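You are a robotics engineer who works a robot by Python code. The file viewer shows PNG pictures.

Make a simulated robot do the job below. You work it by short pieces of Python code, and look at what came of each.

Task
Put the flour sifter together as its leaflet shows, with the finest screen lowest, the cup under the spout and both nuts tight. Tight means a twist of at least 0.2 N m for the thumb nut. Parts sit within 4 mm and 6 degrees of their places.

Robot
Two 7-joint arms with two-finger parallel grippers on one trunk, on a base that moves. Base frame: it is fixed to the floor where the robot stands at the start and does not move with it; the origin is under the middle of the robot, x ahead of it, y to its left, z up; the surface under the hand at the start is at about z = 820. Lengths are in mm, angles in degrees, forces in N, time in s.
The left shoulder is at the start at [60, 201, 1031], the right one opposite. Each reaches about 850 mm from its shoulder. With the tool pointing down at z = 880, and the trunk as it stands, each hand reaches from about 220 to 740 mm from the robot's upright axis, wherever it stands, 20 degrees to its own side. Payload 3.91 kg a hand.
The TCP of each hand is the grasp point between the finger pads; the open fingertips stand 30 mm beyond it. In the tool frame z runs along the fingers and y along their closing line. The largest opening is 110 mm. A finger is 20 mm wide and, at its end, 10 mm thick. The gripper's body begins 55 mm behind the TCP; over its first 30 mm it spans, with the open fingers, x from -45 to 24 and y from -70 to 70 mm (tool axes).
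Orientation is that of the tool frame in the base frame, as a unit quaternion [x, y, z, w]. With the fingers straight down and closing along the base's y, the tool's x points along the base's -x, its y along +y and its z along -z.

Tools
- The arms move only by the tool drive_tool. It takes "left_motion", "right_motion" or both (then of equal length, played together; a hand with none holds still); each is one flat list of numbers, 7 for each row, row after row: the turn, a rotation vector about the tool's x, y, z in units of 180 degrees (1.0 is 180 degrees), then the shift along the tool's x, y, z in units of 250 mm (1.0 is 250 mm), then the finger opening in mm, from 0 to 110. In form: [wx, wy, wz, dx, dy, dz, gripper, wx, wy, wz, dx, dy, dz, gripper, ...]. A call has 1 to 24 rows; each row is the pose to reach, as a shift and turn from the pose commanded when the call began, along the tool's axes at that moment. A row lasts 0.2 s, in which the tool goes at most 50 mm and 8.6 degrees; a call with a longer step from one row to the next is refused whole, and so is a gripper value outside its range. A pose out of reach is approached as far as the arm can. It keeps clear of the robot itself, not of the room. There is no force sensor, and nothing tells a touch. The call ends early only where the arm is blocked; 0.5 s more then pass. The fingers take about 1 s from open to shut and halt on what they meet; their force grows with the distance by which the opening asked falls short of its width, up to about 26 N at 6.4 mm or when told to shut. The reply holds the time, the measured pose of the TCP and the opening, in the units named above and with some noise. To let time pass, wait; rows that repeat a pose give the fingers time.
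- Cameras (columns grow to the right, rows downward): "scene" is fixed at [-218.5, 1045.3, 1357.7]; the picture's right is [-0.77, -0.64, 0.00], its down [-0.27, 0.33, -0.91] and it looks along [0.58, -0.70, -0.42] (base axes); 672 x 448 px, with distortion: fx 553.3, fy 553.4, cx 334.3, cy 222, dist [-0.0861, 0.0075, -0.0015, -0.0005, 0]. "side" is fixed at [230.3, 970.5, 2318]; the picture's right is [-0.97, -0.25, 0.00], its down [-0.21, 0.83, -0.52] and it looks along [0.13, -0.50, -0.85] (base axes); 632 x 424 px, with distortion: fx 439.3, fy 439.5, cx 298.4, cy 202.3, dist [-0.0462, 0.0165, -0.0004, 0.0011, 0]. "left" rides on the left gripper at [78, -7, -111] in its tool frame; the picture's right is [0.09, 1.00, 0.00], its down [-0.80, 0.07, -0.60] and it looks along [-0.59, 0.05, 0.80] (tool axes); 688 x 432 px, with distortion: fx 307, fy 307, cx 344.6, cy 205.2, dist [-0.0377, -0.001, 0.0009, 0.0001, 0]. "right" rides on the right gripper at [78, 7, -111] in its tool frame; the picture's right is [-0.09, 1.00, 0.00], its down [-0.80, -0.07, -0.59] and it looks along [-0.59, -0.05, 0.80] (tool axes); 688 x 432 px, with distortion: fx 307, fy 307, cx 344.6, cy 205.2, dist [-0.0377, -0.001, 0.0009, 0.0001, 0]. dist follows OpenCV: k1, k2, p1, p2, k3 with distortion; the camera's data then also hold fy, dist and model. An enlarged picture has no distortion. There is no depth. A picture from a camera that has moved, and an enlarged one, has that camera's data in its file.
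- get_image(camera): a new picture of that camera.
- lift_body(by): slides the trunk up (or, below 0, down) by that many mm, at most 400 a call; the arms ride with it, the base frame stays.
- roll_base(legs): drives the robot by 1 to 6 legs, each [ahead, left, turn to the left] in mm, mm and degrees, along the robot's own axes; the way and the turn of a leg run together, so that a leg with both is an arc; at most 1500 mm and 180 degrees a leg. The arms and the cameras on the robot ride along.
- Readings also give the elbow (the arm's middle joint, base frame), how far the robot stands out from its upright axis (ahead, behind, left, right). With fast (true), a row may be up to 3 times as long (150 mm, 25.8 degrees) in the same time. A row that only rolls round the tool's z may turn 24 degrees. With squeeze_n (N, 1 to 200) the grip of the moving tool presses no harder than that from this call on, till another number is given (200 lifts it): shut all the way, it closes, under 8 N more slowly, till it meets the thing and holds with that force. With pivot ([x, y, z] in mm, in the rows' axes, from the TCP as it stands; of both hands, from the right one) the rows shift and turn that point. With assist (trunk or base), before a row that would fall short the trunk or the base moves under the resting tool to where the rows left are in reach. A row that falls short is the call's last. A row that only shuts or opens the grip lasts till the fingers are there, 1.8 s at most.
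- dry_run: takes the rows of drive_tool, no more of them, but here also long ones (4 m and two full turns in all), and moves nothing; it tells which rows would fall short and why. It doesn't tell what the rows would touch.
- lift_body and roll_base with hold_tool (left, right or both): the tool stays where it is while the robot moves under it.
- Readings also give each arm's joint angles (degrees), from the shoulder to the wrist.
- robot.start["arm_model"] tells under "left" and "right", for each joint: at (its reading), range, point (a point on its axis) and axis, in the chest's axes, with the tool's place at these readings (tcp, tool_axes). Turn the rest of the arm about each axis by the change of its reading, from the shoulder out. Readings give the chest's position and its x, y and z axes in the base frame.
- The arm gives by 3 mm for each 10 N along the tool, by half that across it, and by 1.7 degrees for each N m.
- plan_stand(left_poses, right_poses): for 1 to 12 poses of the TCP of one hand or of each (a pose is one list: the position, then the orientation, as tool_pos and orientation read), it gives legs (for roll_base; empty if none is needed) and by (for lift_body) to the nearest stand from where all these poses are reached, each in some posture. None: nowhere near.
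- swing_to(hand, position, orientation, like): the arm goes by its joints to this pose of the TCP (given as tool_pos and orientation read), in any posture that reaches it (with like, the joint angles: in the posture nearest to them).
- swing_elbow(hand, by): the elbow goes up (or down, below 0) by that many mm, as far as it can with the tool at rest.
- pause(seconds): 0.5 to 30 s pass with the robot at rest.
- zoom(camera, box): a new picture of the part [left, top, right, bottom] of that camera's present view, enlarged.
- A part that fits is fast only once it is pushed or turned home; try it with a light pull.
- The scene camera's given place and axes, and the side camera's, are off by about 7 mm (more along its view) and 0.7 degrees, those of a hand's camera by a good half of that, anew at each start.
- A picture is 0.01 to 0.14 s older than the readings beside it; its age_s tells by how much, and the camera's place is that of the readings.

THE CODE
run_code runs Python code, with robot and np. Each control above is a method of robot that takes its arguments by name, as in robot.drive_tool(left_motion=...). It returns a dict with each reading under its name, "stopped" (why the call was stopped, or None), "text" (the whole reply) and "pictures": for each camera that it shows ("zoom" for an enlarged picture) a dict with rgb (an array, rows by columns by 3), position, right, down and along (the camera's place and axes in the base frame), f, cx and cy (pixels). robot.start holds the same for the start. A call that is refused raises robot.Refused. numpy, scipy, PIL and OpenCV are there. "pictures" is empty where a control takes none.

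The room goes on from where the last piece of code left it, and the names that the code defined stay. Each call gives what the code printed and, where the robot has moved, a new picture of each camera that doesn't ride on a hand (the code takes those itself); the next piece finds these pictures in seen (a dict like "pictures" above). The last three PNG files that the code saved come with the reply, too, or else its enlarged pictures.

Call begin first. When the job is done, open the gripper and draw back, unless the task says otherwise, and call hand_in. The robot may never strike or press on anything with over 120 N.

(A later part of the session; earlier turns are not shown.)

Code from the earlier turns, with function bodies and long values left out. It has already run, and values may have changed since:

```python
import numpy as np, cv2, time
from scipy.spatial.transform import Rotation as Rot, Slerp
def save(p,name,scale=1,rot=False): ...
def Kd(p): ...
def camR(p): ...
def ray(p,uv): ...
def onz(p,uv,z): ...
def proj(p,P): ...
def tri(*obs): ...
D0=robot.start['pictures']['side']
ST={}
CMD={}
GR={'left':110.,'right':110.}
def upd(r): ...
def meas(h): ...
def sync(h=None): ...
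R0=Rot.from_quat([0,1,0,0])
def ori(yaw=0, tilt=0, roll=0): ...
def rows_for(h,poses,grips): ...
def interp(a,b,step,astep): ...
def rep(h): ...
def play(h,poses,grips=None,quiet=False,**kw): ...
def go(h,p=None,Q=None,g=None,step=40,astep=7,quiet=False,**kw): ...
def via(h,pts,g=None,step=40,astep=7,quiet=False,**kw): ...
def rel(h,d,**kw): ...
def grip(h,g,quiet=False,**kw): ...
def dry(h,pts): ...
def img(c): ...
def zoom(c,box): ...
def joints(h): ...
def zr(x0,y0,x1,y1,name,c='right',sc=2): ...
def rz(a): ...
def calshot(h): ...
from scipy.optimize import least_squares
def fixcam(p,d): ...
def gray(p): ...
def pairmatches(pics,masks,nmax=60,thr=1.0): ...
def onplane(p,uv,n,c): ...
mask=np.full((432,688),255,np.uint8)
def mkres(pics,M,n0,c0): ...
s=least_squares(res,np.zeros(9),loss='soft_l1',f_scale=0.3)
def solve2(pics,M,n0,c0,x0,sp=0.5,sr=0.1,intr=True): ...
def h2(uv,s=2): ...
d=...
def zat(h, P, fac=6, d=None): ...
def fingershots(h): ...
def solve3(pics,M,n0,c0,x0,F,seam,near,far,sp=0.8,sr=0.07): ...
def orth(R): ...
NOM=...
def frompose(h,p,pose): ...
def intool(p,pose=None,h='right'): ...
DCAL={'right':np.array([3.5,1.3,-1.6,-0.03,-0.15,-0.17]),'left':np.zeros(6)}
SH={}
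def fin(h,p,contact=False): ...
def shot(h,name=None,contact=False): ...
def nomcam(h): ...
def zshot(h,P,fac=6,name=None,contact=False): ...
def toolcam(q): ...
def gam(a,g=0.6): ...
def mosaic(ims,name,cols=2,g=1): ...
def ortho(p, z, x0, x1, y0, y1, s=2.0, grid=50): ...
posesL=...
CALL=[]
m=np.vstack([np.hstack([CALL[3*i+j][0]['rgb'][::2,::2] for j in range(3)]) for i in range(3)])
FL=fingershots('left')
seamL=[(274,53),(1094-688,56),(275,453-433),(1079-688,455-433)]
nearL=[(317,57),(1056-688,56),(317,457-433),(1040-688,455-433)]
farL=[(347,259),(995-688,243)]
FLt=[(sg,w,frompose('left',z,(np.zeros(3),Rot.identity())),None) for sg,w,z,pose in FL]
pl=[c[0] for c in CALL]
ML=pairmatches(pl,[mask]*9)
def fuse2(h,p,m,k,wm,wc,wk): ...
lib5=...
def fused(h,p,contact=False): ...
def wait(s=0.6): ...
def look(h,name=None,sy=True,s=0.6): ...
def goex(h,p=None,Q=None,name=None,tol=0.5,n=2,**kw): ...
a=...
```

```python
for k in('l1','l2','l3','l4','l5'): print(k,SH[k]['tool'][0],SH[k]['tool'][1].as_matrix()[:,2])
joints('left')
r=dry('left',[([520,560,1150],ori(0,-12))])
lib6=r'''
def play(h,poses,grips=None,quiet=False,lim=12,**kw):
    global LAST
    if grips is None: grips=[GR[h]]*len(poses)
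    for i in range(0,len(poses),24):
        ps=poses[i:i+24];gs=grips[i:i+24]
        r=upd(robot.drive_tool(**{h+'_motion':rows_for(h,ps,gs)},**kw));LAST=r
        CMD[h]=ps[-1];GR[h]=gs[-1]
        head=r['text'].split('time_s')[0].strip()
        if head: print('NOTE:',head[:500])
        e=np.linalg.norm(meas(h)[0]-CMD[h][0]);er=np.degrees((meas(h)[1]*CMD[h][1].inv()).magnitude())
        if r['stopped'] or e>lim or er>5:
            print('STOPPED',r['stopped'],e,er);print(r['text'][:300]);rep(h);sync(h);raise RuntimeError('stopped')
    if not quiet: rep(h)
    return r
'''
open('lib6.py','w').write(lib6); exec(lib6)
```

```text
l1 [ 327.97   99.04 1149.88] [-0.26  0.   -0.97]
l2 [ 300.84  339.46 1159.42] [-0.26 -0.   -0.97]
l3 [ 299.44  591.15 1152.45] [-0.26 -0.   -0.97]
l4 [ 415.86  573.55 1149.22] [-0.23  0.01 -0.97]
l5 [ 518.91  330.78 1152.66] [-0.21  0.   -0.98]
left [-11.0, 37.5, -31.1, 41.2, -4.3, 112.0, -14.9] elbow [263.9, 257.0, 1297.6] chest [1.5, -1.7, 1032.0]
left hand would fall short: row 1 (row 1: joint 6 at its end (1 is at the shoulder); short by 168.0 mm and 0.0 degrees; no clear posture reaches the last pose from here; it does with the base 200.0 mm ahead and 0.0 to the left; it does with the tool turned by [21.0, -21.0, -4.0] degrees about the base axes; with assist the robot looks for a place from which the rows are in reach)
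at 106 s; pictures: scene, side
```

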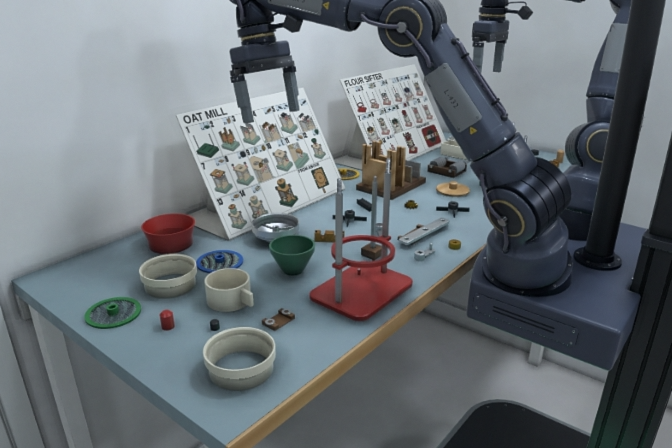

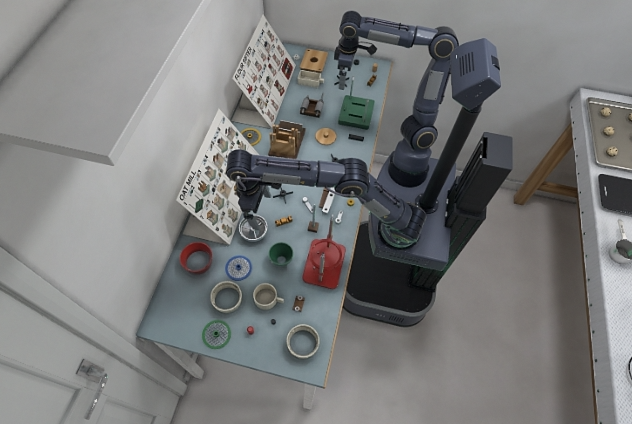

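```python
SC=np.array([305,325,930.])
for nm,p,Q in [('v1',[330,480,1140],ori(-90,8)),('v2',[300,340,1160],ori(0,-15)),('v3',[320,170,1140],ori(80,5))]:
    via('left',[(np.r_[CMD['left'][0][:2],1160],None),(np.r_[p[:2],1160],Q),(p,Q)],quiet=True); look('left',nm); zshot('left',SC,1.8,nm+'z'); joints('left')
zshot('scene',SC,3,'sc1'); zshot('side',SC,5,'sd1')
mosaic([SH[k] for k in('v1z','v2z','v3z','sc1')],'a.png')
```

```text
left [7.1, 3.9, -29.2, 75.6, -8.0, 94.1, -127.1] elbow [82.9, 319.3, 1348.5] chest [1.2, 0.5, 1030.9]
left [-6.1, -3.3, -8.8, 89.6, -21.4, 107.3, -3.9] elbow [40.9, 316.4, 1348.5] chest [1.1, 0.3, 1030.9]
left [-16.5, -1.6, 14.1, 102.2, -21.5, 91.7, 112.1] elbow [51.3, 319.6, 1347.3] chest [1.1, 0.0, 1030.9]
at 118 s; pictures: scene, side, a.png
```

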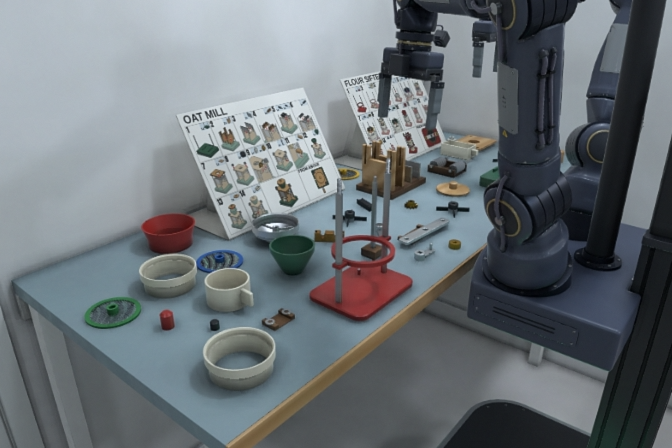

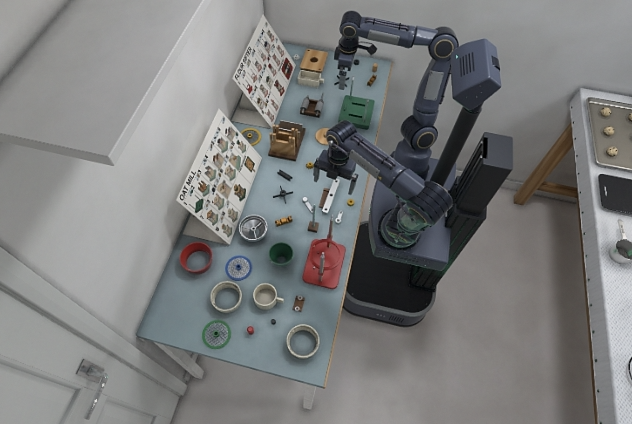

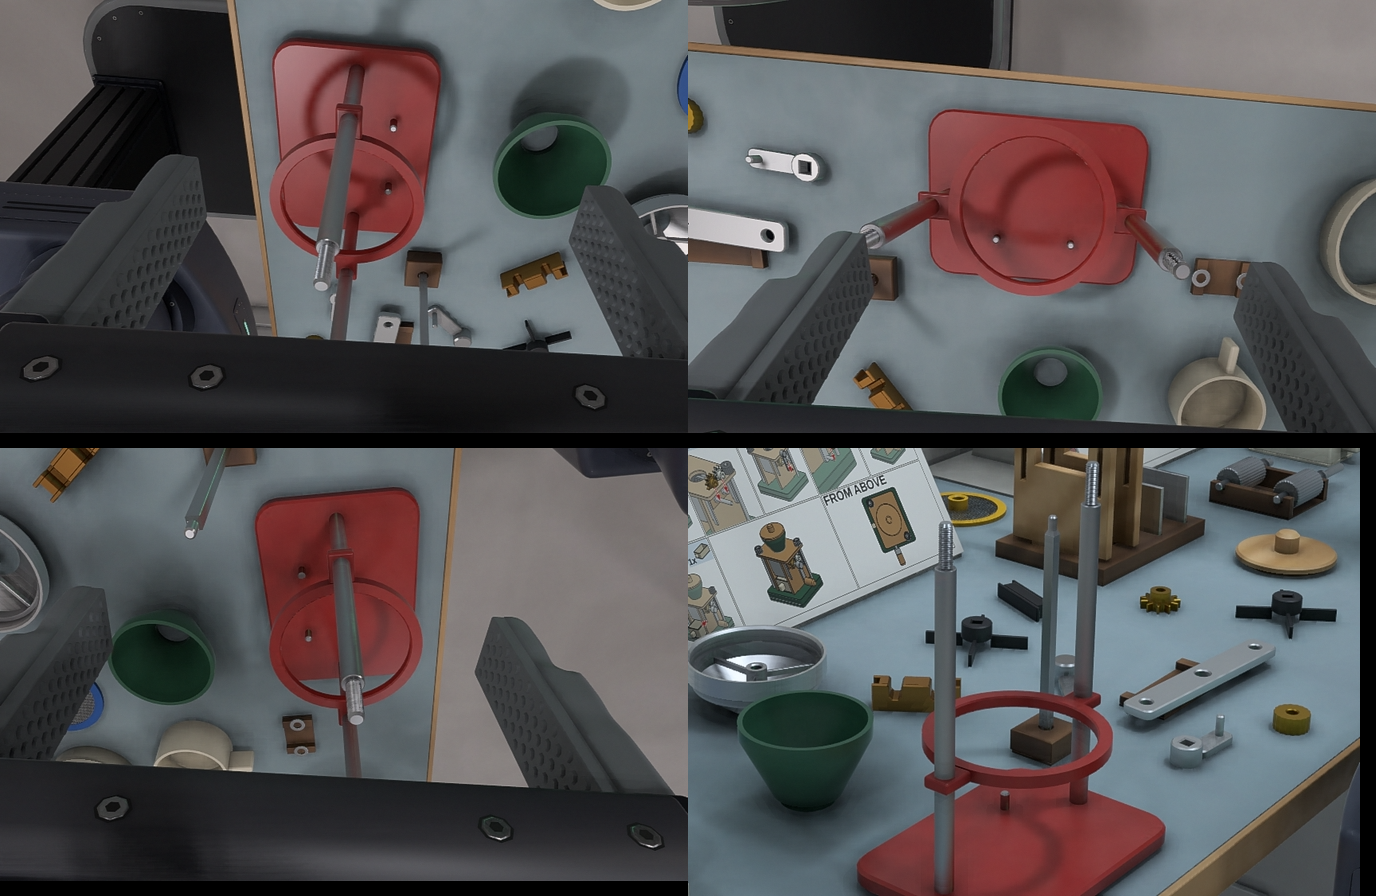

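```python
lib7=r'''
from scipy.ndimage import map_coordinates, gaussian_filter
def circ(c,r,a=None,n=None):
    a=np.radians(np.arange(0,360,3.) if a is None else a)
    P=np.c_[r*np.cos(a),r*np.sin(a),0*a]
    if n is not None:
        n=np.array(n,float)/np.linalg.norm(n);ax=np.cross([0,0,1],n);s=np.linalg.norm(ax)
        if s>1e-9: P=Rot.from_rotvec(ax/s*np.arctan2(s,n[2])).apply(P)
    return P+np.array(c,float)
def smooth(p):
    if '_sm' not in p: p['_sm']=gaussian_filter(np.asarray(p['rgb']).astype(np.float32),(0.8,0.8,0))
    return p['_sm']
def edgesearch(p,uv,nr,k,pol=0,thr=2.0,chan=None):
    im=smooth(p);ts=np.arange(-k-1,k+1.01,0.5)
    X=uv[:,0,None]+nr[:,0,None]*ts;Y=uv[:,1,None]+nr[:,1,None]*ts
    v=np.stack([map_coordinates(im[:,:,c],[Y,X],order=1,mode='nearest') for c in range(3)],-1)
    g=(v[:,2:]-v[:,:-2]);ts=ts[1:-1]
    if chan is not None: m=g@np.array(chan,float)
    elif pol: m=pol*g.mean(-1)
    else: m=np.linalg.norm(g,axis=-1)/1.7
    w=m*(1-0.35*(ts/(k+.5))**2)
    i=np.clip(w.argmax(1),1,len(ts)-2);j=np.arange(len(uv))
    a,b,c=m[j,i-1],m[j,i],m[j,i+1];den=a-2*b+c
    off=np.where(den<-1e-6,0.5*(a-c)/np.where(den<-1e-6,den,-1),0).clip(-1,1)
    t=ts[i]+off*0.5
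    ok=(b>thr)&(np.abs(t)<k)&(uv[:,0]>3)&(uv[:,1]>3)&(uv[:,0]<im.shape[1]-4)&(uv[:,1]<im.shape[0]-4)
    return uv+nr*t[:,None],ok
def fitmodel(model,x0,free,ks=(8,4,2),thr=2.0,verbose=True):
    # model(x)-> list of (shot, pts Nx3, pol/chan); the points run along a curve
    x=np.array(x0,float);free=list(free)
    for k in ks:
        obs=[]
        for p,P,pol in model(x):
            uv=proj(p,P);tg=np.gradient(uv,axis=0);tg/=np.linalg.norm(tg,axis=1)[:,None]+1e-9
            nr=np.c_[tg[:,1],-tg[:,0]]
            if np.sum((uv-uv.mean(0))*nr)<0: nr=-nr
            e,ok=edgesearch(p,uv,nr,k,pol if np.ndim(pol)==0 else 0,thr,None if np.ndim(pol)==0 else pol);obs.append((e,nr,ok))
        def res(y):
            xx=x.copy();xx[free]=y
            return np.concatenate([((proj(p,P)-e)*nr).sum(1)[ok] for (p,P,_),(e,nr,ok) in zip(model(xx),obs)])
        s=least_squares(res,x[free],loss='cauchy',f_scale=max(0.5,k/6));x[free]=s.x
    r=res(s.x)
    if verbose: print('fit',x,'inl',int((np.abs(r)<1).sum()),'/',sum(len(o[2]) for o in obs),'med %.2f'%np.median(np.abs(r)))
    return x
def fitcirc(shots,c,r,free='xyzr',a=None,pol=0,ks=(8,4,2),**kw):
    shots=[SH[s] if isinstance(s,str) else s for s in shots]
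    def model(x): return [(p,circ(x[:3],x[3],a[i] if isinstance(a,list) else a),pol) for i,p in enumerate(shots)]
    return fitmodel(model,np.r_[c,r],['xyzr'.index(f) for f in free],ks,**kw)
def over(p,curves,s=1,g=1,col=None):
    p=SH[p] if isinstance(p,str) else p
    a=np.asarray(p['rgb']).astype(np.uint8)
    if g!=1: a=gam(a,g)
    a=np.ascontiguousarray(cv2.resize(a,None,fx=s,fy=s,interpolation=cv2.INTER_CUBIC))
    cols=[(0,255,0),(255,255,0),(0,255,255),(255,0,255),(255,128,0),(255,255,255)]
    for i,P in enumerate(curves):
        P=np.array(P,float);uv=(proj(p,P)+0.5)*s-0.5;c=cols[i%6] if col is None else col
        if P.ndim==1: cv2.drawMarker(a,tuple(int(round(v)) for v in uv),c,0,9,1)
        else:
            for u in uv:
                if 0<=u[0]<a.shape[1]-1 and 0<=u[1]<a.shape[0]-1: a[int(round(u[1])),int(round(u[0]))]=c;a[int(round(u[1]))+1,int(round(u[0]))]=c
    return a
def seg(a,b,n=40): return np.linspace(np.array(a,float),np.array(b,float),n)
def T(*obs): return tri(*[(SH[k] if isinstance(k,str) else k,uv) for k,uv in obs])
'''
open('lib7.py','w').write(lib7); exec(lib7)
print('pin hi',T(('v1z',(393,129)),('v2z',(382,245)),('v3z',(308,190))))
print('pin lo',T(('v1z',(388,191)),('v2z',(308,240)),('v3z',(301,126))))
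print('pole hi',T(('v1z',(321,286)),('v2z',(494,272))))
print('pole lo',T(('v3z',(357,271)),('sc1',(1093-688,463-448))))
print('shaft',T(('v3z',(190,85)),('l1z',proj(SH['l1z'],[434,247.3,820]))))
x=fitcirc(['v1z','v2z','v3z'],[302,326,915],57,ks=(14,8,4,2))
mosaic([over(k,[circ(x[:3],x[3])],1,0.7) for k in('v1z','v2z','v3z','sc1')],'a.png')
```

```text
pin hi (array([332.93, 353.89, 844.17]), [0.4, 0.2, 0.3])
pin lo (array([333.21, 292.19, 842.52]), [0.1, 0.5, 0.4])
pole hi (array([ 302.19,  393.13, 1064.13]), [0.1, 0.1])
pole lo (array([ 299.68,  268.82, 1046.97]), [0.6, 0.6])
shaft (array([376.87, 189.36, 991.51]), [0.8, 0.8])
fit [301.79 323.38 911.07  58.02] inl 290 / 360 med 0.22
at 118 s; pictures: a.png
```

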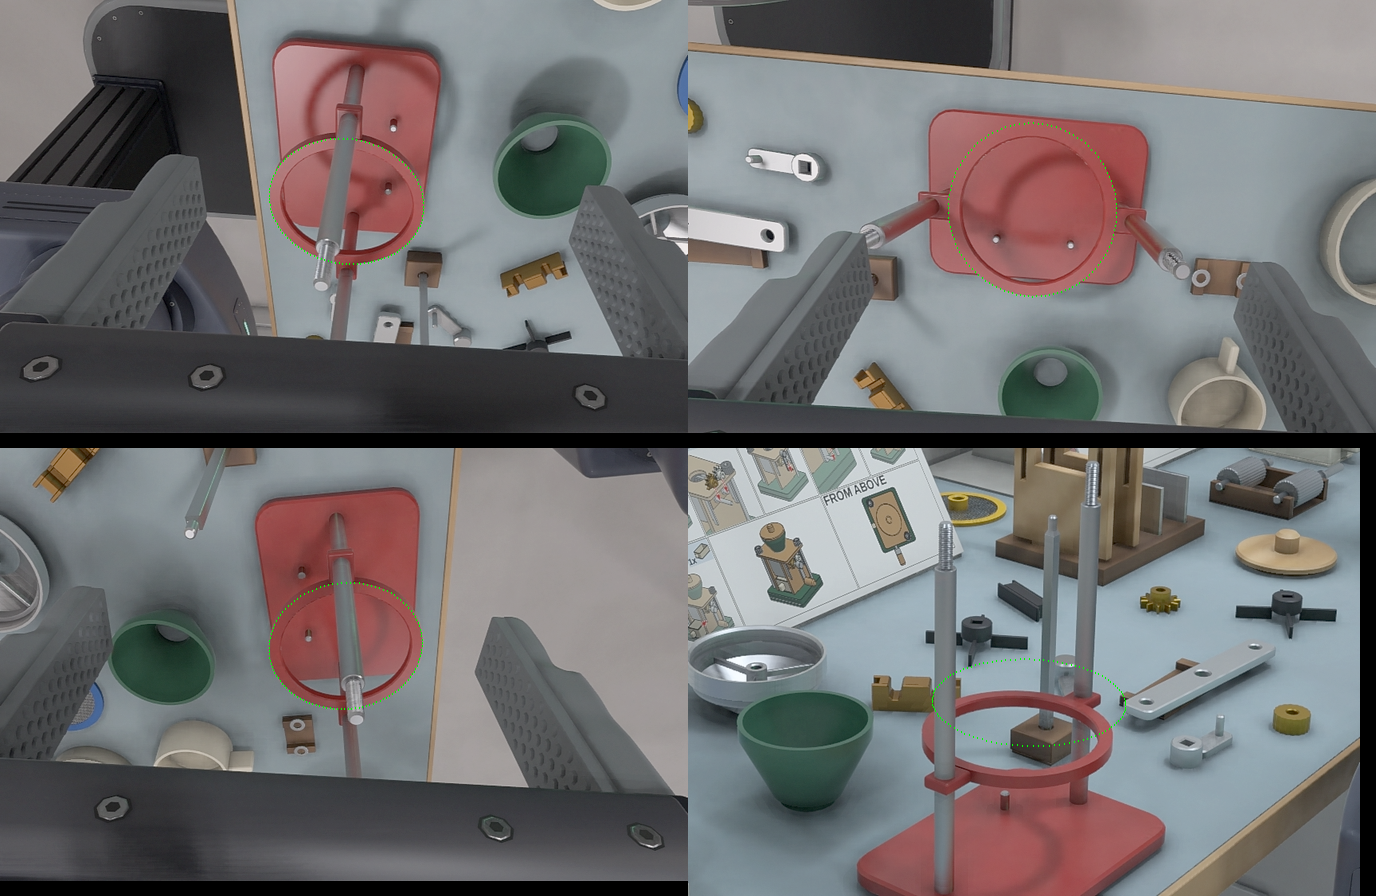

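```python
go('left',[340,300,1160],ori(0,0),quiet=True)
r=upd(robot.lift_body(by=100)); print(r['text'][:200]); sync(); 
look('left'); look('right'); print(CMD)
pts=[([480,520,1050],ori(0,-8)),([560,560,1010],ori(20,0)),([620,450,1010],ori(40,0)),([560,280,1000],ori(0,0))]
r=dry('left',[([470,480,1200],ori(0,0))]+pts)
```

```text
time_s: 122.8
left_tool_pos: [341.5, 299.8, 1257.9]
left_orientation: [0.002, 1.0, -0.003, -0.001]
left_width: 109.9
left_joint angles: [-10.4, -5.2, -5.6, 93.3, -20.2, 93.4, 3.7]
left_elbow: [28.7, 3
{'left': (array([ 341.58,  299.52, 1258.02]), Rotation.from_matrix(array([[-1.  ,  0.  , -0.  ],
                            [ 0.  ,  1.  , -0.01],
                            [ 0.  , -0.01, -1.  ]]))), 'right': (array([ 378.34, -301.33, 1269.36]), Rotation.from_matrix(array([[-1.,  0., -0.],
                            [ 0.,  1., -0.],
                            [ 0., -0., -1.]])))}
every row is in reach
at 124 s; pictures: scene, side
```

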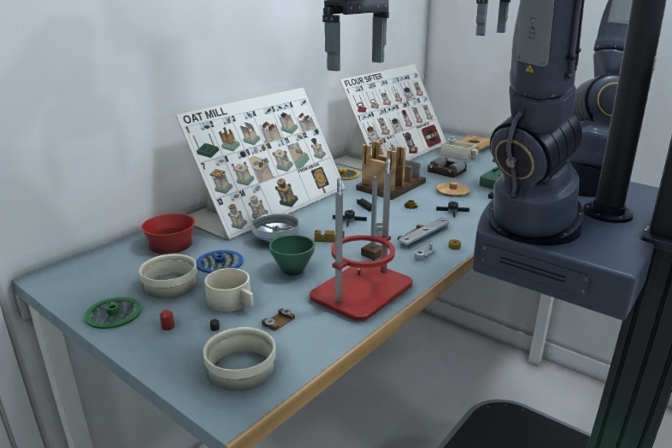

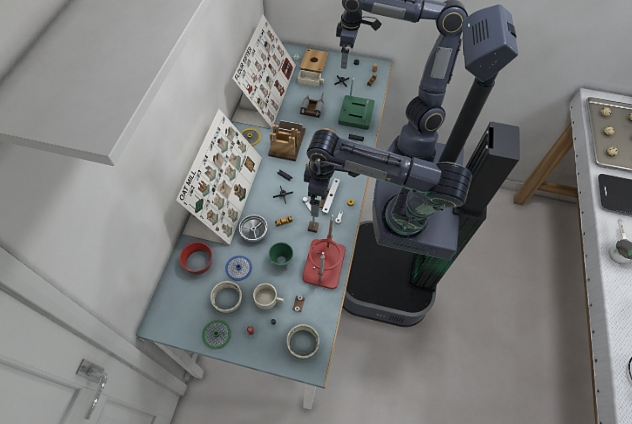

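```python
go('left',[470,480,1200],ori(0,0),quiet=True)
for nm,(p,Q) in zip(['w1','w2','w3','w4'],pts):
    go('left',p,Q,quiet=True); look('left',nm); SH[nm+'z']=fin('left',zoom('left',[172,0,516,216]))
    if nm=='w4': zshot('left',[600,256,850],3,'w4f')
mosaic([SH[k]['rgb'] for k in('w1z','w2z','w3z','w4z')],'a.png',g=0.8)
save(gam(SH['w4f']['rgb'],0.8),'b.png',2)
```

```text
at 134 s; pictures: scene, side, a.png, b.png
```

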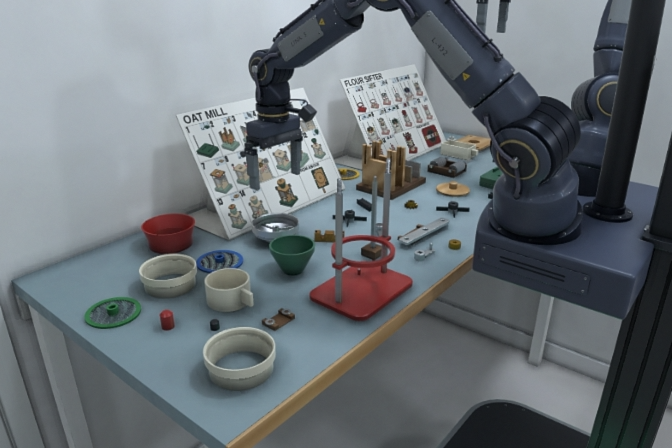

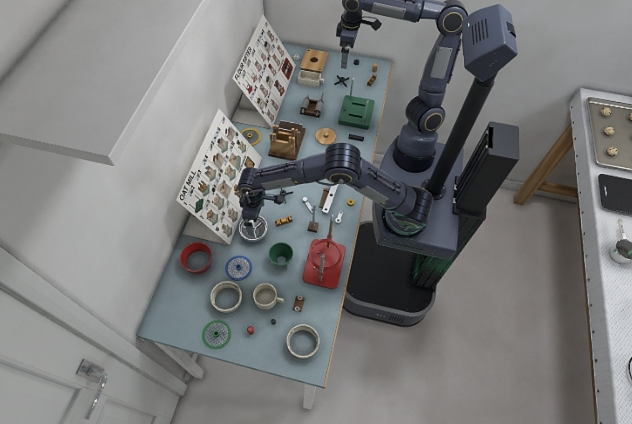

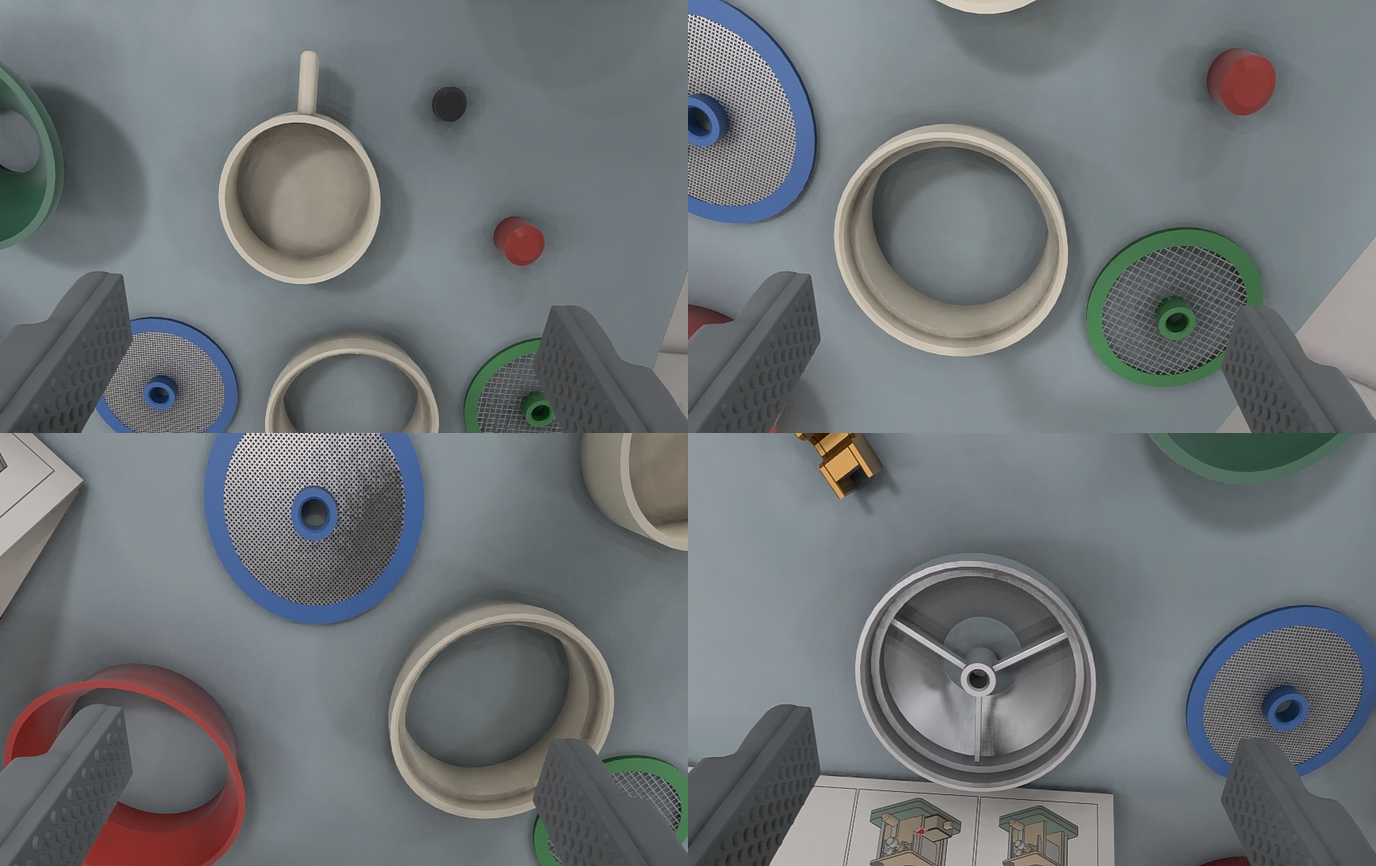

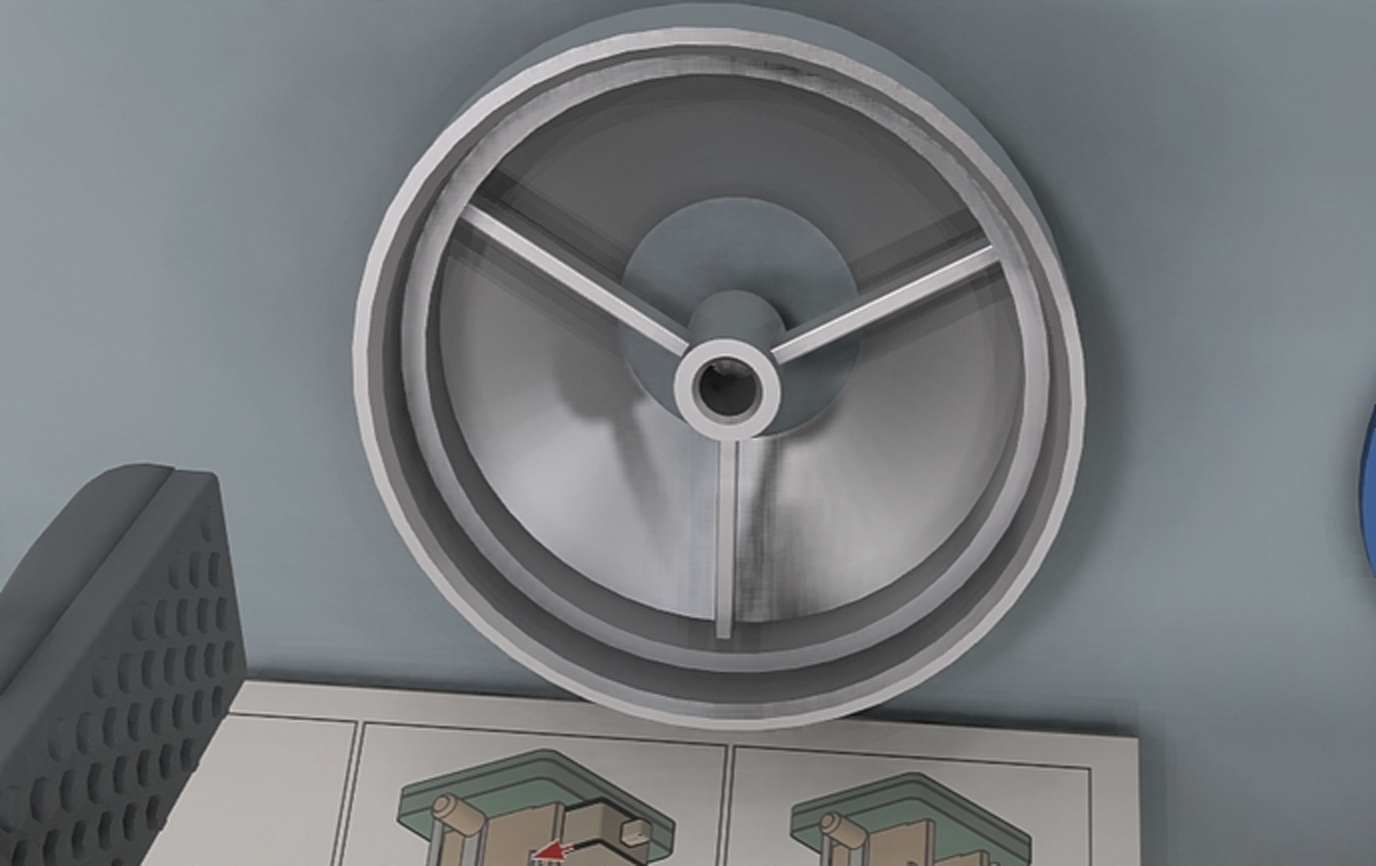

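```python
def cfrom(k,uvs,z):
    P=onz(SH[k] if isinstance(k,str) else k,np.array(uvs,float),z)[:,:2]
    A=np.c_[2*P,np.ones(len(P))];s=np.linalg.lstsq(A,(P**2).sum(1),rcond=None)[0]
    return np.r_[s[:2],z,np.sqrt(s[2]+s[0]**2+s[1]**2)]
print('blue hub',T(('w1z',(160,394)),('w3z',(315,514-433)),('w4z',(1287-688,711-433))))
print('green hub',T(('w1z',(540,411)),('w2z',(1177-688,320))))
hubF=T(('w4z',(978-688,680-433)),('l5z',proj(SH['l5z'],[599.3,256,820])));print('funnel hub',hubF)
print('knob',T(('w1z',(523,246)),('w2z',(1247-688,84))))
print('cap',T(('w1z',(451,104)),('l3z',proj(SH['l3z'],[429,576,820]))))
G={}
for nm,k,uvs,z,views in [('cup','w1z',[(219,196),(302,114),(381,204),(300,283)],870,['w1z','l5','l4']),
   ('ring2','w2z',[(147,235),(260,124),(380,245),(275,356)],860,['w2z','w3z','w1z']),
   ('funnel','w4z',[(167,240),(285,128),(408,250),(290,358)],858,['w4z','l5z','w4f']),
   ('blue','w3z',[(205,65),(315,191),(423,70),(240,160)],824,['w3z','w4z','l5z','w1z']),
   ('green','w2z',[(399,318),(492,230),(470,387),(570,285)],824,['w2z','l5','w1z']),
   ('hopper','w3z',[(4,315),(95,246),(245,375),(200,295)],870,['w3z','w2z','l5'])]:
    c=cfrom(k,uvs,z);print(nm,c);G[nm]=fitcirc(views,c[:3],c[3],ks=(12,6,3,2))
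x=cfrom('l3z',proj(SH['l3z'],circ([314,624,820],58,np.arange(0,360,60))),G['ring2'][2]);G['ring1']=fitcirc(['l3z','l2'],x[:3],x[3],ks=(6,3,2))
cs=[circ(v[:3],v[3]) for v in G.values()]
mosaic([over(k,cs,1,0.8) for k in('w1z','w2z','w3z','w4z')],'a.png')
```

```text
blue hub (array([601.45, 416.75, 831.09]), [0.4, 0.8, 0.5])
green hub (array([597.98, 665.42, 830.52]), [0.3, 0.3])
funnel hub (array([590.39, 260.95, 849.59]), [0.6, 0.6])
knob (array([488.38, 624.62, 847.01]), [0.4, 0.4])
cap (array([423.21, 576.48, 835.54]), [0.1, 0.1])
cup [471.15 503.96 870.    39.31]
fit [473.83 504.22 864.92  38.46] inl 273 / 360 med 0.39
ring2 [600.75 539.38 860.    53.67]
fit [602.09 539.45 859.99  53.16] inl 277 / 360 med 0.21
funnel [591.24 261.3  858.    53.46]
fit [591.65 261.49 859.88  52.07] inl 249 / 360 med 0.43
blue [602.84 416.2  824.    48.2 ]
fit [602.   415.65 821.82  48.92] inl 284 / 480 med 0.37
green [599.05 664.13 824.    47.89]
fit [599.63 666.5  818.82  49.85] inl 250 / 360 med 0.31
hopper [753.95 430.06 870.    58.21]
fit [757.72 431.11 867.63  58.97] inl 61 / 360 med 0.57
fit [308.19 620.95 861.41  52.85] inl 197 / 240 med 0.20
Traceback (most recent call last):
  File "code30", line 21, in <module>
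    mosaic([over(k,cs,1,0.8) for k in('w1z','w2z','w3z','w4z')],'a.png')
            ~~~~^^^^^^^^^^^^
IndexError: index 433 is out of bounds for axis 0 with size 433
at 134 s; pictures: none, as the robot has not moved
```

```python
lib7=lib7.replace("0<=u[0]<a.shape[1]-1 and 0<=u[1]<a.shape[0]-1","0<=u[0]<a.shape[1]-2 and 0<=u[1]<a.shape[0]-2");open('lib7.py','w').write(lib7);exec(lib7)
def arcto(c,k,half,opp=False,step=2.):
    # angles of the arc facing (or away from) the camera
    p=SH[k] if isinstance(k,str) else k
    d=p['position'][:2]-np.array(c[:2]);a=np.degrees(np.arctan2(d[1],d[0]))+(180 if opp else 0)
    return np.arange(a-half,a+half+.1,step)
c=G['ring2'];V=['w2z','w3z','w1z']
rb=fitcirc(V[:2],[c[0],c[1],820],45,'zr',a=[arcto(c,k,80,True) for k in V[:2]],ks=(10,5,2))
rt=fitcirc(V,c[:3],53,'xyzr',a=[arcto(c,k,100,True) for k in V],ks=(4,2),pol=-1)
c=G['funnel'];V=['w4f','l5z']
fb=fitcirc(V,[c[0],c[1],820],20,'zr',ks=(10,5,2))
ft=fitcirc(V,c[:3],52.5,'xyzr',a=[arcto(c,k,100,True) for k in V],ks=(4,2),pol=-1)
fh=fitcirc(V,[c[0],c[1],850],8,'xyzr',ks=(6,3,2),pol=-1)
fi=fitcirc(V[:1],fh[:3],4.7,'r',ks=(6,3,2),pol=1)
fl=fitcirc(V,[c[0],c[1],850],45,'zr',ks=(6,3,2),pol=1)
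c=G['blue'];V=['w3z','w4z','l5z']
bh=fitcirc(V,[601.5,416.7,831],9,'xyzr',a=[arcto(c,k,100,True) for k in V],ks=(4,2))
bi=fitcirc(V[:1],bh[:3],6,'r',ks=(4,2),pol=1)
bt=fitcirc(V,[601.5,416.7,822],48.5,'xyzr',a=[arcto(c,k,100,True) for k in V],ks=(4,2))
bm=fitcirc(V,[601.5,416.7,822],40,'xyzr',ks=(4,2),pol=(-1,0,1))
cs=[circ(v[:3],v[3]) for v in (rb,rt,fb,ft,fh,fi,fl,bh,bi,bt,bm)]
mosaic([over(k,cs,1,0.8) for k in('w4f','w2z','w3z','l5z')],'a.png')
```

```text
fit [602.09 539.45 819.02  45.13] inl 162 / 162 med 0.12
fit [602.   539.41 860.18  53.11] inl 194 / 303 med 0.13
fit [591.65 261.49 815.46  20.11] inl 131 / 240 med 0.63
fit [591.14 261.22 858.32  53.45] inl 135 / 202 med 0.31
fit [590.39 261.35 848.63   8.02] inl 160 / 240 med 0.25
fit [590.39 261.35 848.63   5.36] inl 120 / 120 med 0.05
fit [591.65 261.49 846.19  45.51] inl 125 / 240 med 0.85
fit [602.57 418.57 825.31   8.08] inl 186 / 303 med 0.48
fit [602.57 418.57 825.31   4.91] inl 42 / 120 med 0.54
fit [601.71 415.44 824.74  48.37] inl 234 / 303 med 0.11
fit [601.66 415.44 824.82  39.86] inl 245 / 360 med 0.12
at 134 s; pictures: a.png
```

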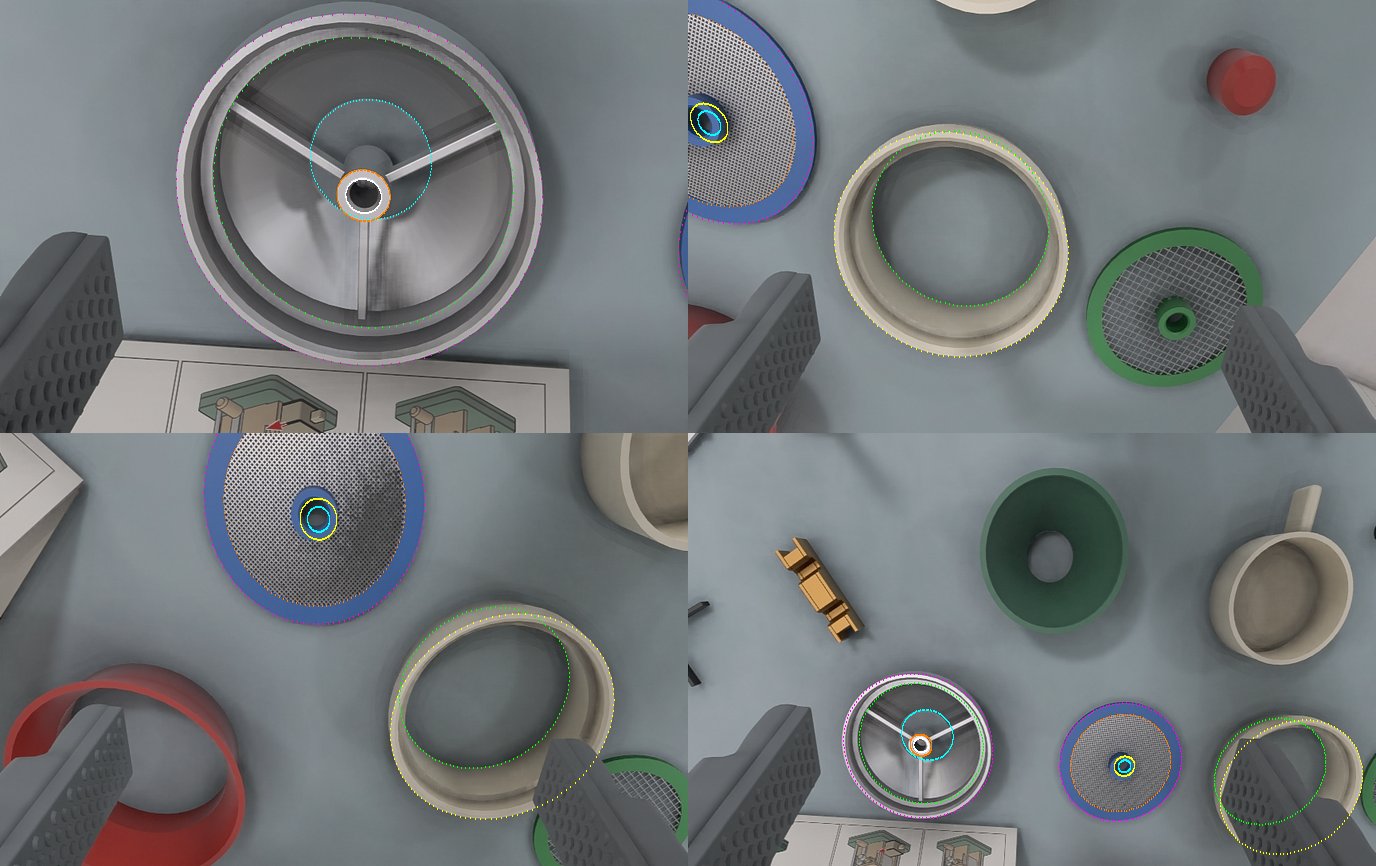

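```python
for uv in[(571,100),(577,200),(590,400)]: print('rear table',onz(D0,uv,850),onz(D0,uv,750))
print('leg',onz(D0,(518,200),0),'wall base',onz(D0,(500,186),0),onz(D0,(385,158),0))
print('base corners',onz(D0,(415,325),150),onz(D0,(345,305),150))
print('table legs',onz(D0,(308,408),0))
go('left',[440,505,1000],ori(0,5),quiet=True) if False else None
via('left',[([540,400,1020],ori(0,0)),([430,520,980],ori(0,8))],quiet=True); look('left','c1'); zshot('left',[465,505,850],2.5,'c1z')
c=G['cup'];V=['w1z','l5z','c1z']
ct=fitcirc(V,[472,504,866],39,'xyzr',a=[arcto(c,k,100,True) for k in V],ks=(8,4,2),pol=-1)
ci=fitcirc(V,ct[:3],36,'xyzr',ks=(4,2),pol=1)
mosaic([over(k,[circ(ct[:3],ct[3]),circ(ci[:3],ci[3])],1,0.8) for k in('w1z','c1z')],'a.png')
```

```text
rear table [-633.94 -745.17  850.  ] [-692.81 -862.05  750.  ]
rear table [-618.89 -179.27  850.  ] [-676.73 -257.59  750.  ]
rear table [-609.5   580.48  850.  ] [-666.71  553.91  750.  ]
leg [-744.6  -751.16    0.  ] wall base [-632.22 -830.35    0.  ] [ 113.11 -866.31    0.  ]
base corners [-179.39  240.67  150.  ] [177.87 225.64 150.  ]
table legs [246.21 723.75   0.  ]
fit [472.39 503.28 866.93  39.6 ] inl 254 / 303 med 0.35
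fit [472.12 503.32 867.    36.68] inl 270 / 360 med 0.25
at 137 s; pictures: scene, side, a.png
```

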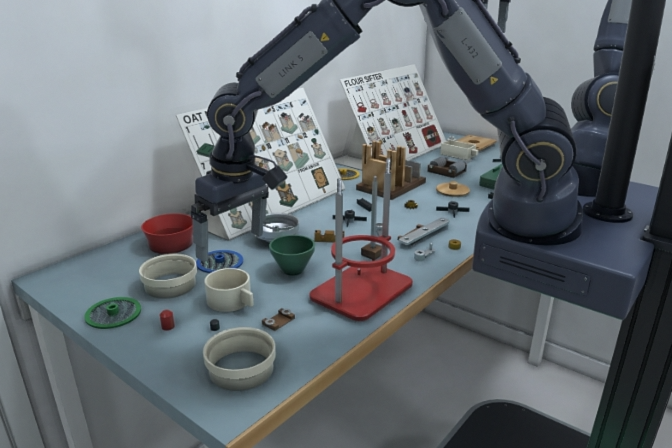

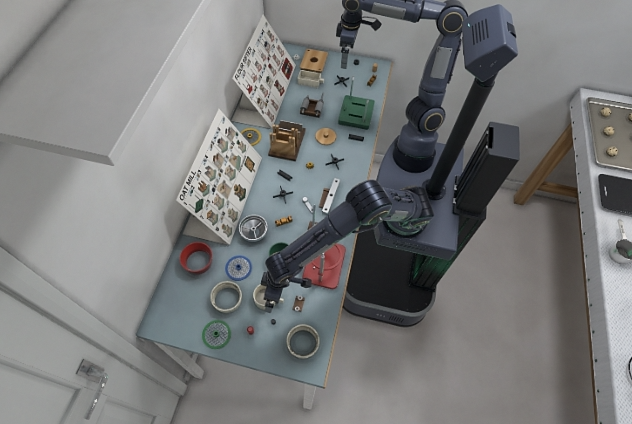

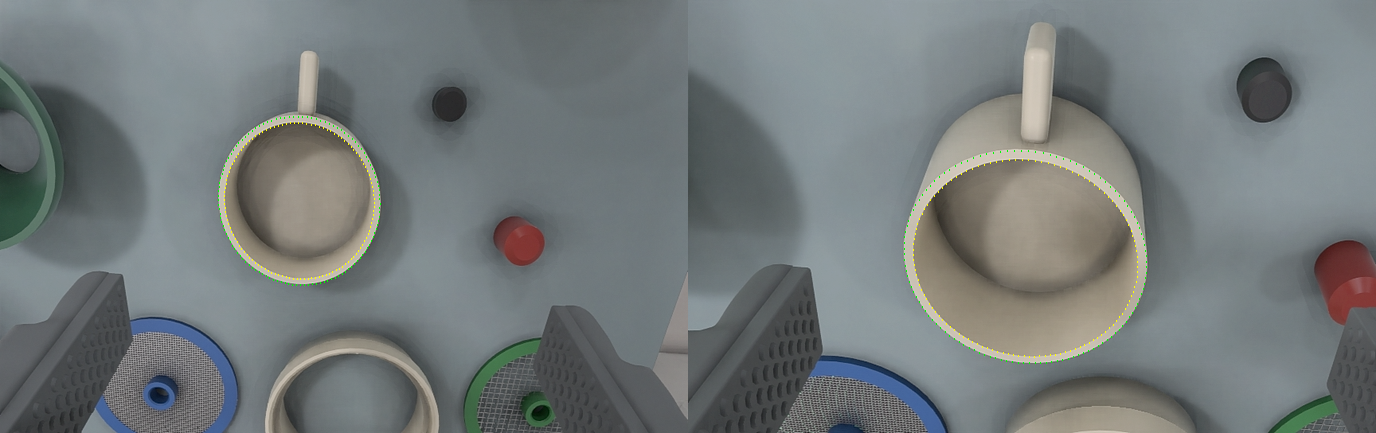

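```python
go('left',[470,500,1150],ori(0,0),quiet=True)
def base(): print('base',ST['robot x, y, heading'],'trunk',ST['trunk travel left (down, up)'],'out',ST['stands out'])
def roll(dx,dy,dth=0,**kw):
    r=upd(robot.roll_base(legs=[[float(dx),float(dy),float(dth)]],**kw))
    head=r['text'].split('time_s')[0].strip()
    if head or r['stopped']: print('NOTE',head,r['stopped'])
    sync(); look('left'); look('right',s=0.5); base()
def rollto(x,y,th=0,**kw):
    bx,by,bt=ST['robot x, y, heading'];d=rz(-bt).apply([x-bx,y-by,0]); roll(d[0],d[1],0 if abs(th-bt)<1.5 else th-bt,**kw)
def lift(by,**kw):
    r=upd(robot.lift_body(by=float(by),**kw))
    head=r['text'].split('time_s')[0].strip()
    if head or r['stopped']: print('NOTE',head,r['stopped'])
    sync(); look('left'); look('right',s=0.5); base()
rollto(-170,60)
print(CMD['left'][0],CMD['right'][0])
via('left',[([420,540,1100],ori(0,0)),([430,520,980],ori(0,8))],quiet=True); look('left','c2'); zshot('left',[465,505,850],2.5,'c2z')
for k in('c1z','c2z'): fitcirc([k],ci[:3],ci[3],'xy',ks=(12,6,3,2),pol=1)
mosaic([over(k,[circ(ct[:3],ct[3]),circ(ci[:3],ci[3])],1,0.8) for k in('c1z','c2z')],'a.png')
```

```text
base [-167.4, 62.5, 0.3] trunk [-575.0, 15.0] out [522.0, 287.0, 570.0, 375.0]
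[ 299.28  559.54 1148.58] [ 209.08 -241.91 1270.2 ]
fit [472.16 503.33 867.    36.68] inl 120 / 120 med 0.09
fit [471.02 503.45 867.    36.68] inl 120 / 120 med 0.06
at 144 s; pictures: scene, side, a.png
```

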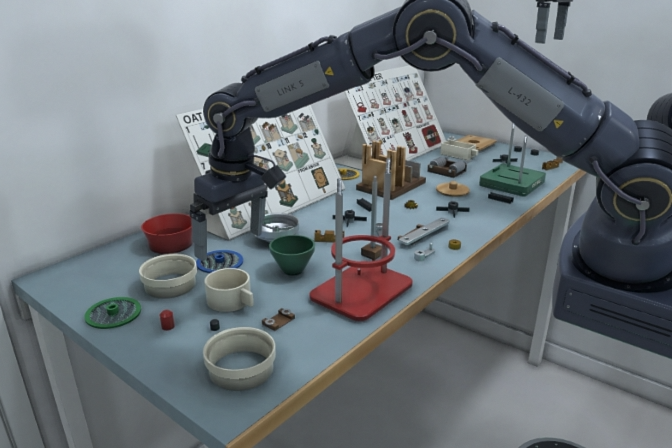

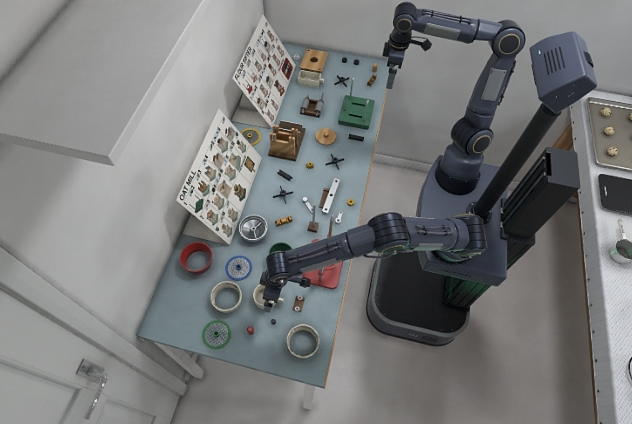

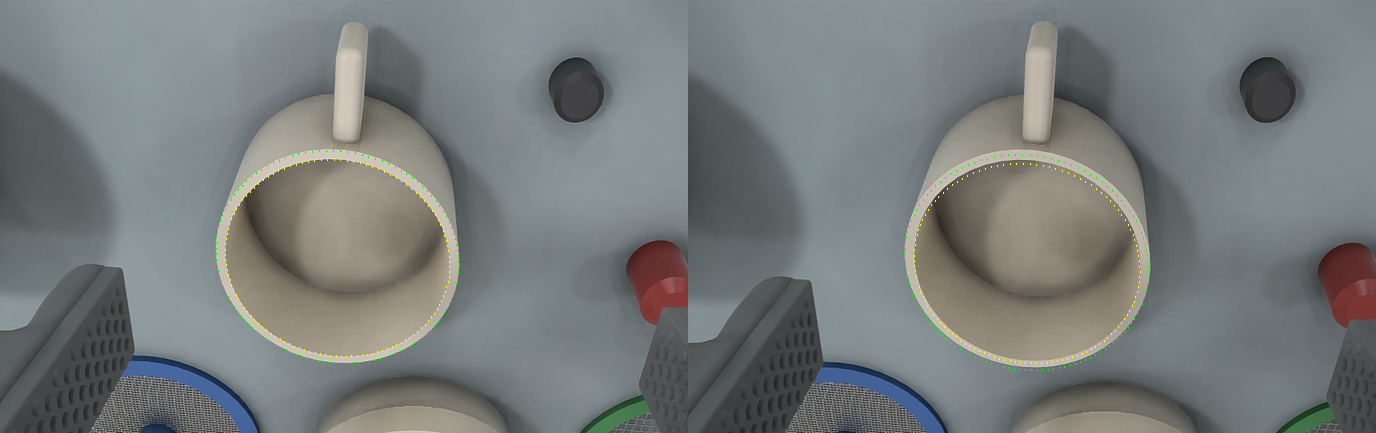

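```python
print(T(('c1z',(349,50)),('w1z',(309.5,54))), T(('c1z',(346,139)),('l5z',(1301-688,530-433))))
go('left',[420,600,1150],ori(0,0),quiet=True)
AX=np.array([301.8,323.4])
raw=dict(SH['sc1'])
pts3=np.array([[302,393.3,1063],[301.7,253.5,1063],[376.9,189.4,990.5],[333.2,292.3,843],[590.6,261.3,849]]);uvs=np.array([(258,77),(405,16),(365,70),(317,345),(69,219)])
s=least_squares(lambda d:np.r_[(proj(fixcam(raw,d),pts3)-uvs).ravel()/1.5,d[:3]/8,d[3:]/0.7],np.zeros(6));print(s.x,s.fun)
Z={}
for k,P,f in[('a',[302,323,930],3),('b',[310,620,850],4),('c',[560,520,850],3),('d',[590,261,850],5)]:
    c,W,H=nomcam('scene');Z[k]=zshot('scene',P,f)
circs={'a':[([301.8,323.4,911.0],58.0),([301.8,323.4,911.0],50.2)],'b':[(G['ring1'][:2].tolist()+[860.2],53.1)],'c':[([602,539.4,860.2],53.1),([471.8,503.3,867.2],39.8),([601.7,415.4,824.7],48.4)],'d':[([591,261.2,858.6],53.2)]}
def model(d):
    out=[]
    for k,cs in circs.items():
        q=fixcam(Z[k],d);q['_sm']=smooth(Z[k])
        for c,r in cs: out.append((q,circ(c,r,arcto(c,q,85,True)),0))
    q=fixcam(Z['a'],d);q['_sm']=smooth(Z['a'])
    for y in(393.3,253.5):
        v=np.r_[302,y]-q['position'][:2];v/=np.linalg.norm(v);nn=np.array([-v[1],v[0]])*6
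        for sg in(-1,1): out.append((q,seg([302+sg*nn[0],y+sg*nn[1],920],[302+sg*nn[0],y+sg*nn[1],1030]),0))
    return out
d=fitmodel(model,s.x,range(6),ks=(8,5,3,2));DCAL['scene']=d
mosaic([over(fixcam(Z[k],d),[m[1] for m in model(d)]+list(pts3),1,0.8) for k in 'abcd'],'a.png')
```

```text
(array([407.81, 504.83, 859.25]), [0.3, 0.3]) (array([432.39, 503.33, 857.23]), [1.4, 1.4])
STOPPED None 25.592381678929282 1.28623303990391
time_s: 145.5
left_tool_pos: [420.0, 590.1, 1126.4]
left_orientation: [0.001, 1.0, -0.002, 0.011]
left_width: 109.9
left_joint angles: [24.5, 61.6, -12.9, 1.1, -5.4, 106.6, -32.0]
left_elbow: [162.2, 429.7, 1239.8]
left hand out of reach, approached as far as the arm can: row 5 (row 5: joint 4 at it
left pos [ 420.   590.1 1126.4] err [  0.   -9.9 -23.6] rot err [-0.23 -1.26 -0.11] w 109.9 t 145.5
Traceback (most recent call last):
  File "code34", line 3, in <module>
    go('left',[420,600,1150],ori(0,0),quiet=True)
    ~~^^^^^^^^^^^^^^^^^^^^^^^^^^^^^^^^^^^^^^^^^^^
RuntimeError: stopped
at 146 s; pictures: scene, side
```

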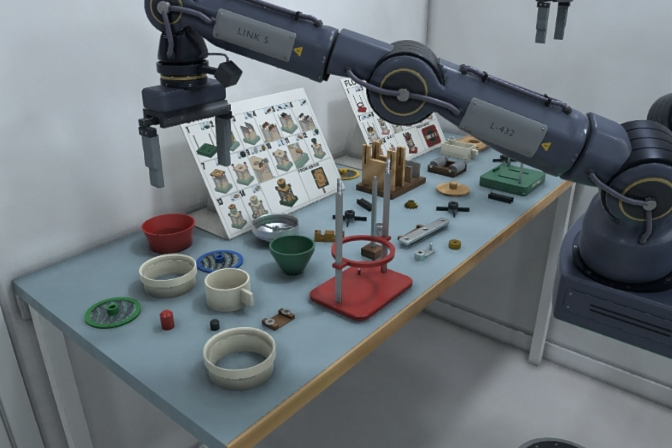

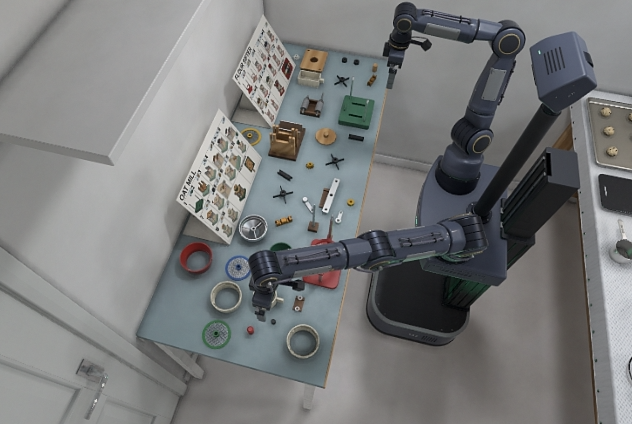

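```python
lib8=r'''
def reach(h,pts):
    cur=CMD[h];ps=[]
    for p,Q in pts:
        nx=(cur[0] if p is None else np.array(p,float),cur[1] if Q is None else Q)
        ps+=interp(cur,nx,400,60);cur=nx
    r=robot.dry_run(**{h+'_motion':rows_for(h,ps[:24],[GR[h]]*len(ps[:24]))})
    return ('every row' in r['text']),r['text']
def via(h,pts,g=None,step=40,astep=7,quiet=False,check=True,**kw):
    cur=CMD[h];ps=[];L=0
    for p,Q in pts:
        nx=(cur[0] if p is None else np.array(p,float),cur[1] if Q is None else Q)
        L+=np.linalg.norm(nx[0]-cur[0])+3*np.degrees((cur[1].inv()*nx[1]).magnitude())
        ps+=interp(cur,nx,step,astep);cur=nx
    if check and L>40:
        ok,t=reach(h,pts)
        if not ok: print(t[:600]);raise RuntimeError('not in reach (nothing moved)')
    return play(h,ps,[GR[h] if g is None else g]*len(ps),quiet=quiet,**kw)
def go(h,p=None,Q=None,**kw): return via(h,[(p,Q)],**kw)
'''
open('lib8.py','w').write(lib8); exec(lib8)
go('left',[350,540,1110],ori(0,0),check=False); joints('left')
AX=np.array([301.8,323.4])
raw=dict(SH['sc1'])
pts3=np.array([[302,393.3,1063],[301.7,253.5,1063],[376.9,189.4,990.5],[333.2,292.3,843],[590.6,261.3,849]]);uvs=np.array([(258,77),(405,16),(365,70),(317,345),(69,219)])
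s=least_squares(lambda d:np.r_[(proj(fixcam(raw,d),pts3)-uvs).ravel()/1.5,d[:3]/8,d[3:]/0.7],np.zeros(6));print(s.x,s.fun)
Z={}
for k,P,f in[('a',[302,323,950],3),('b',[310,620,850],4),('c',[560,520,850],3),('d',[590,261,850],5)]:
    Z[k]=zshot('scene',P,f)
circs={'a':[([301.8,323.4,911.0],58.0)],'b':[(G['ring1'][:2].tolist()+[860.2],53.1)],'c':[([602,539.4,860.2],53.1),([471.8,503.3,867.2],39.8),([601.7,415.4,824.7],48.4)],'d':[([591,261.2,858.6],53.2)]}
def model(d):
    out=[]
    for k,cs in circs.items():
        smooth(Z[k]);q=fixcam(Z[k],d)
        for c,r in cs: out.append((q,circ(c,r,arcto(c,Z[k],85,True)),0))
    q=fixcam(Z['a'],d)
    for y in(393.3,253.5):
        v=np.r_[302,y]-q['position'][:2];v/=np.linalg.norm(v);nn=np.array([-v[1],v[0]])*6
        for sg in(-1,1): out.append((q,seg([302+sg*nn[0],y+sg*nn[1],920],[302+sg*nn[0],y+sg*nn[1],1030]),0))
    return out
d=fitmodel(model,s.x,range(6),ks=(8,5,3,2));DCAL['scene']=d
mosaic([over(fixcam(Z[k],d),[m[1] for m in model(d)]+list(pts3),1,0.8) for k in 'abcd'],'a.png')
```

```text
left pos [ 349.3  540.  1111.1] err [-0.7  0.   1.1] rot err [ 0.11 -0.46  0.11] w 109.9 t 146.9
left [15.3, 33.7, -15.3, 59.3, -9.5, 78.2, -26.3] elbow [72.5, 405.9, 1377.0] chest [-168.2, 60.3, 1129.7]
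[ 5.3  -7.32 -3.18  0.69  0.02  0.3 ] [-0.11 -0.23  0.47 -1.27 -1.57  2.31  1.29  0.57 -0.08 -1.47  0.66 -0.92 -0.4   0.99  0.03  0.43]
fit [ 2.56  3.77 -7.38  1.34  0.22  0.18] inl 537 / 676 med 0.35
at 147 s; pictures: scene, side, a.png
```

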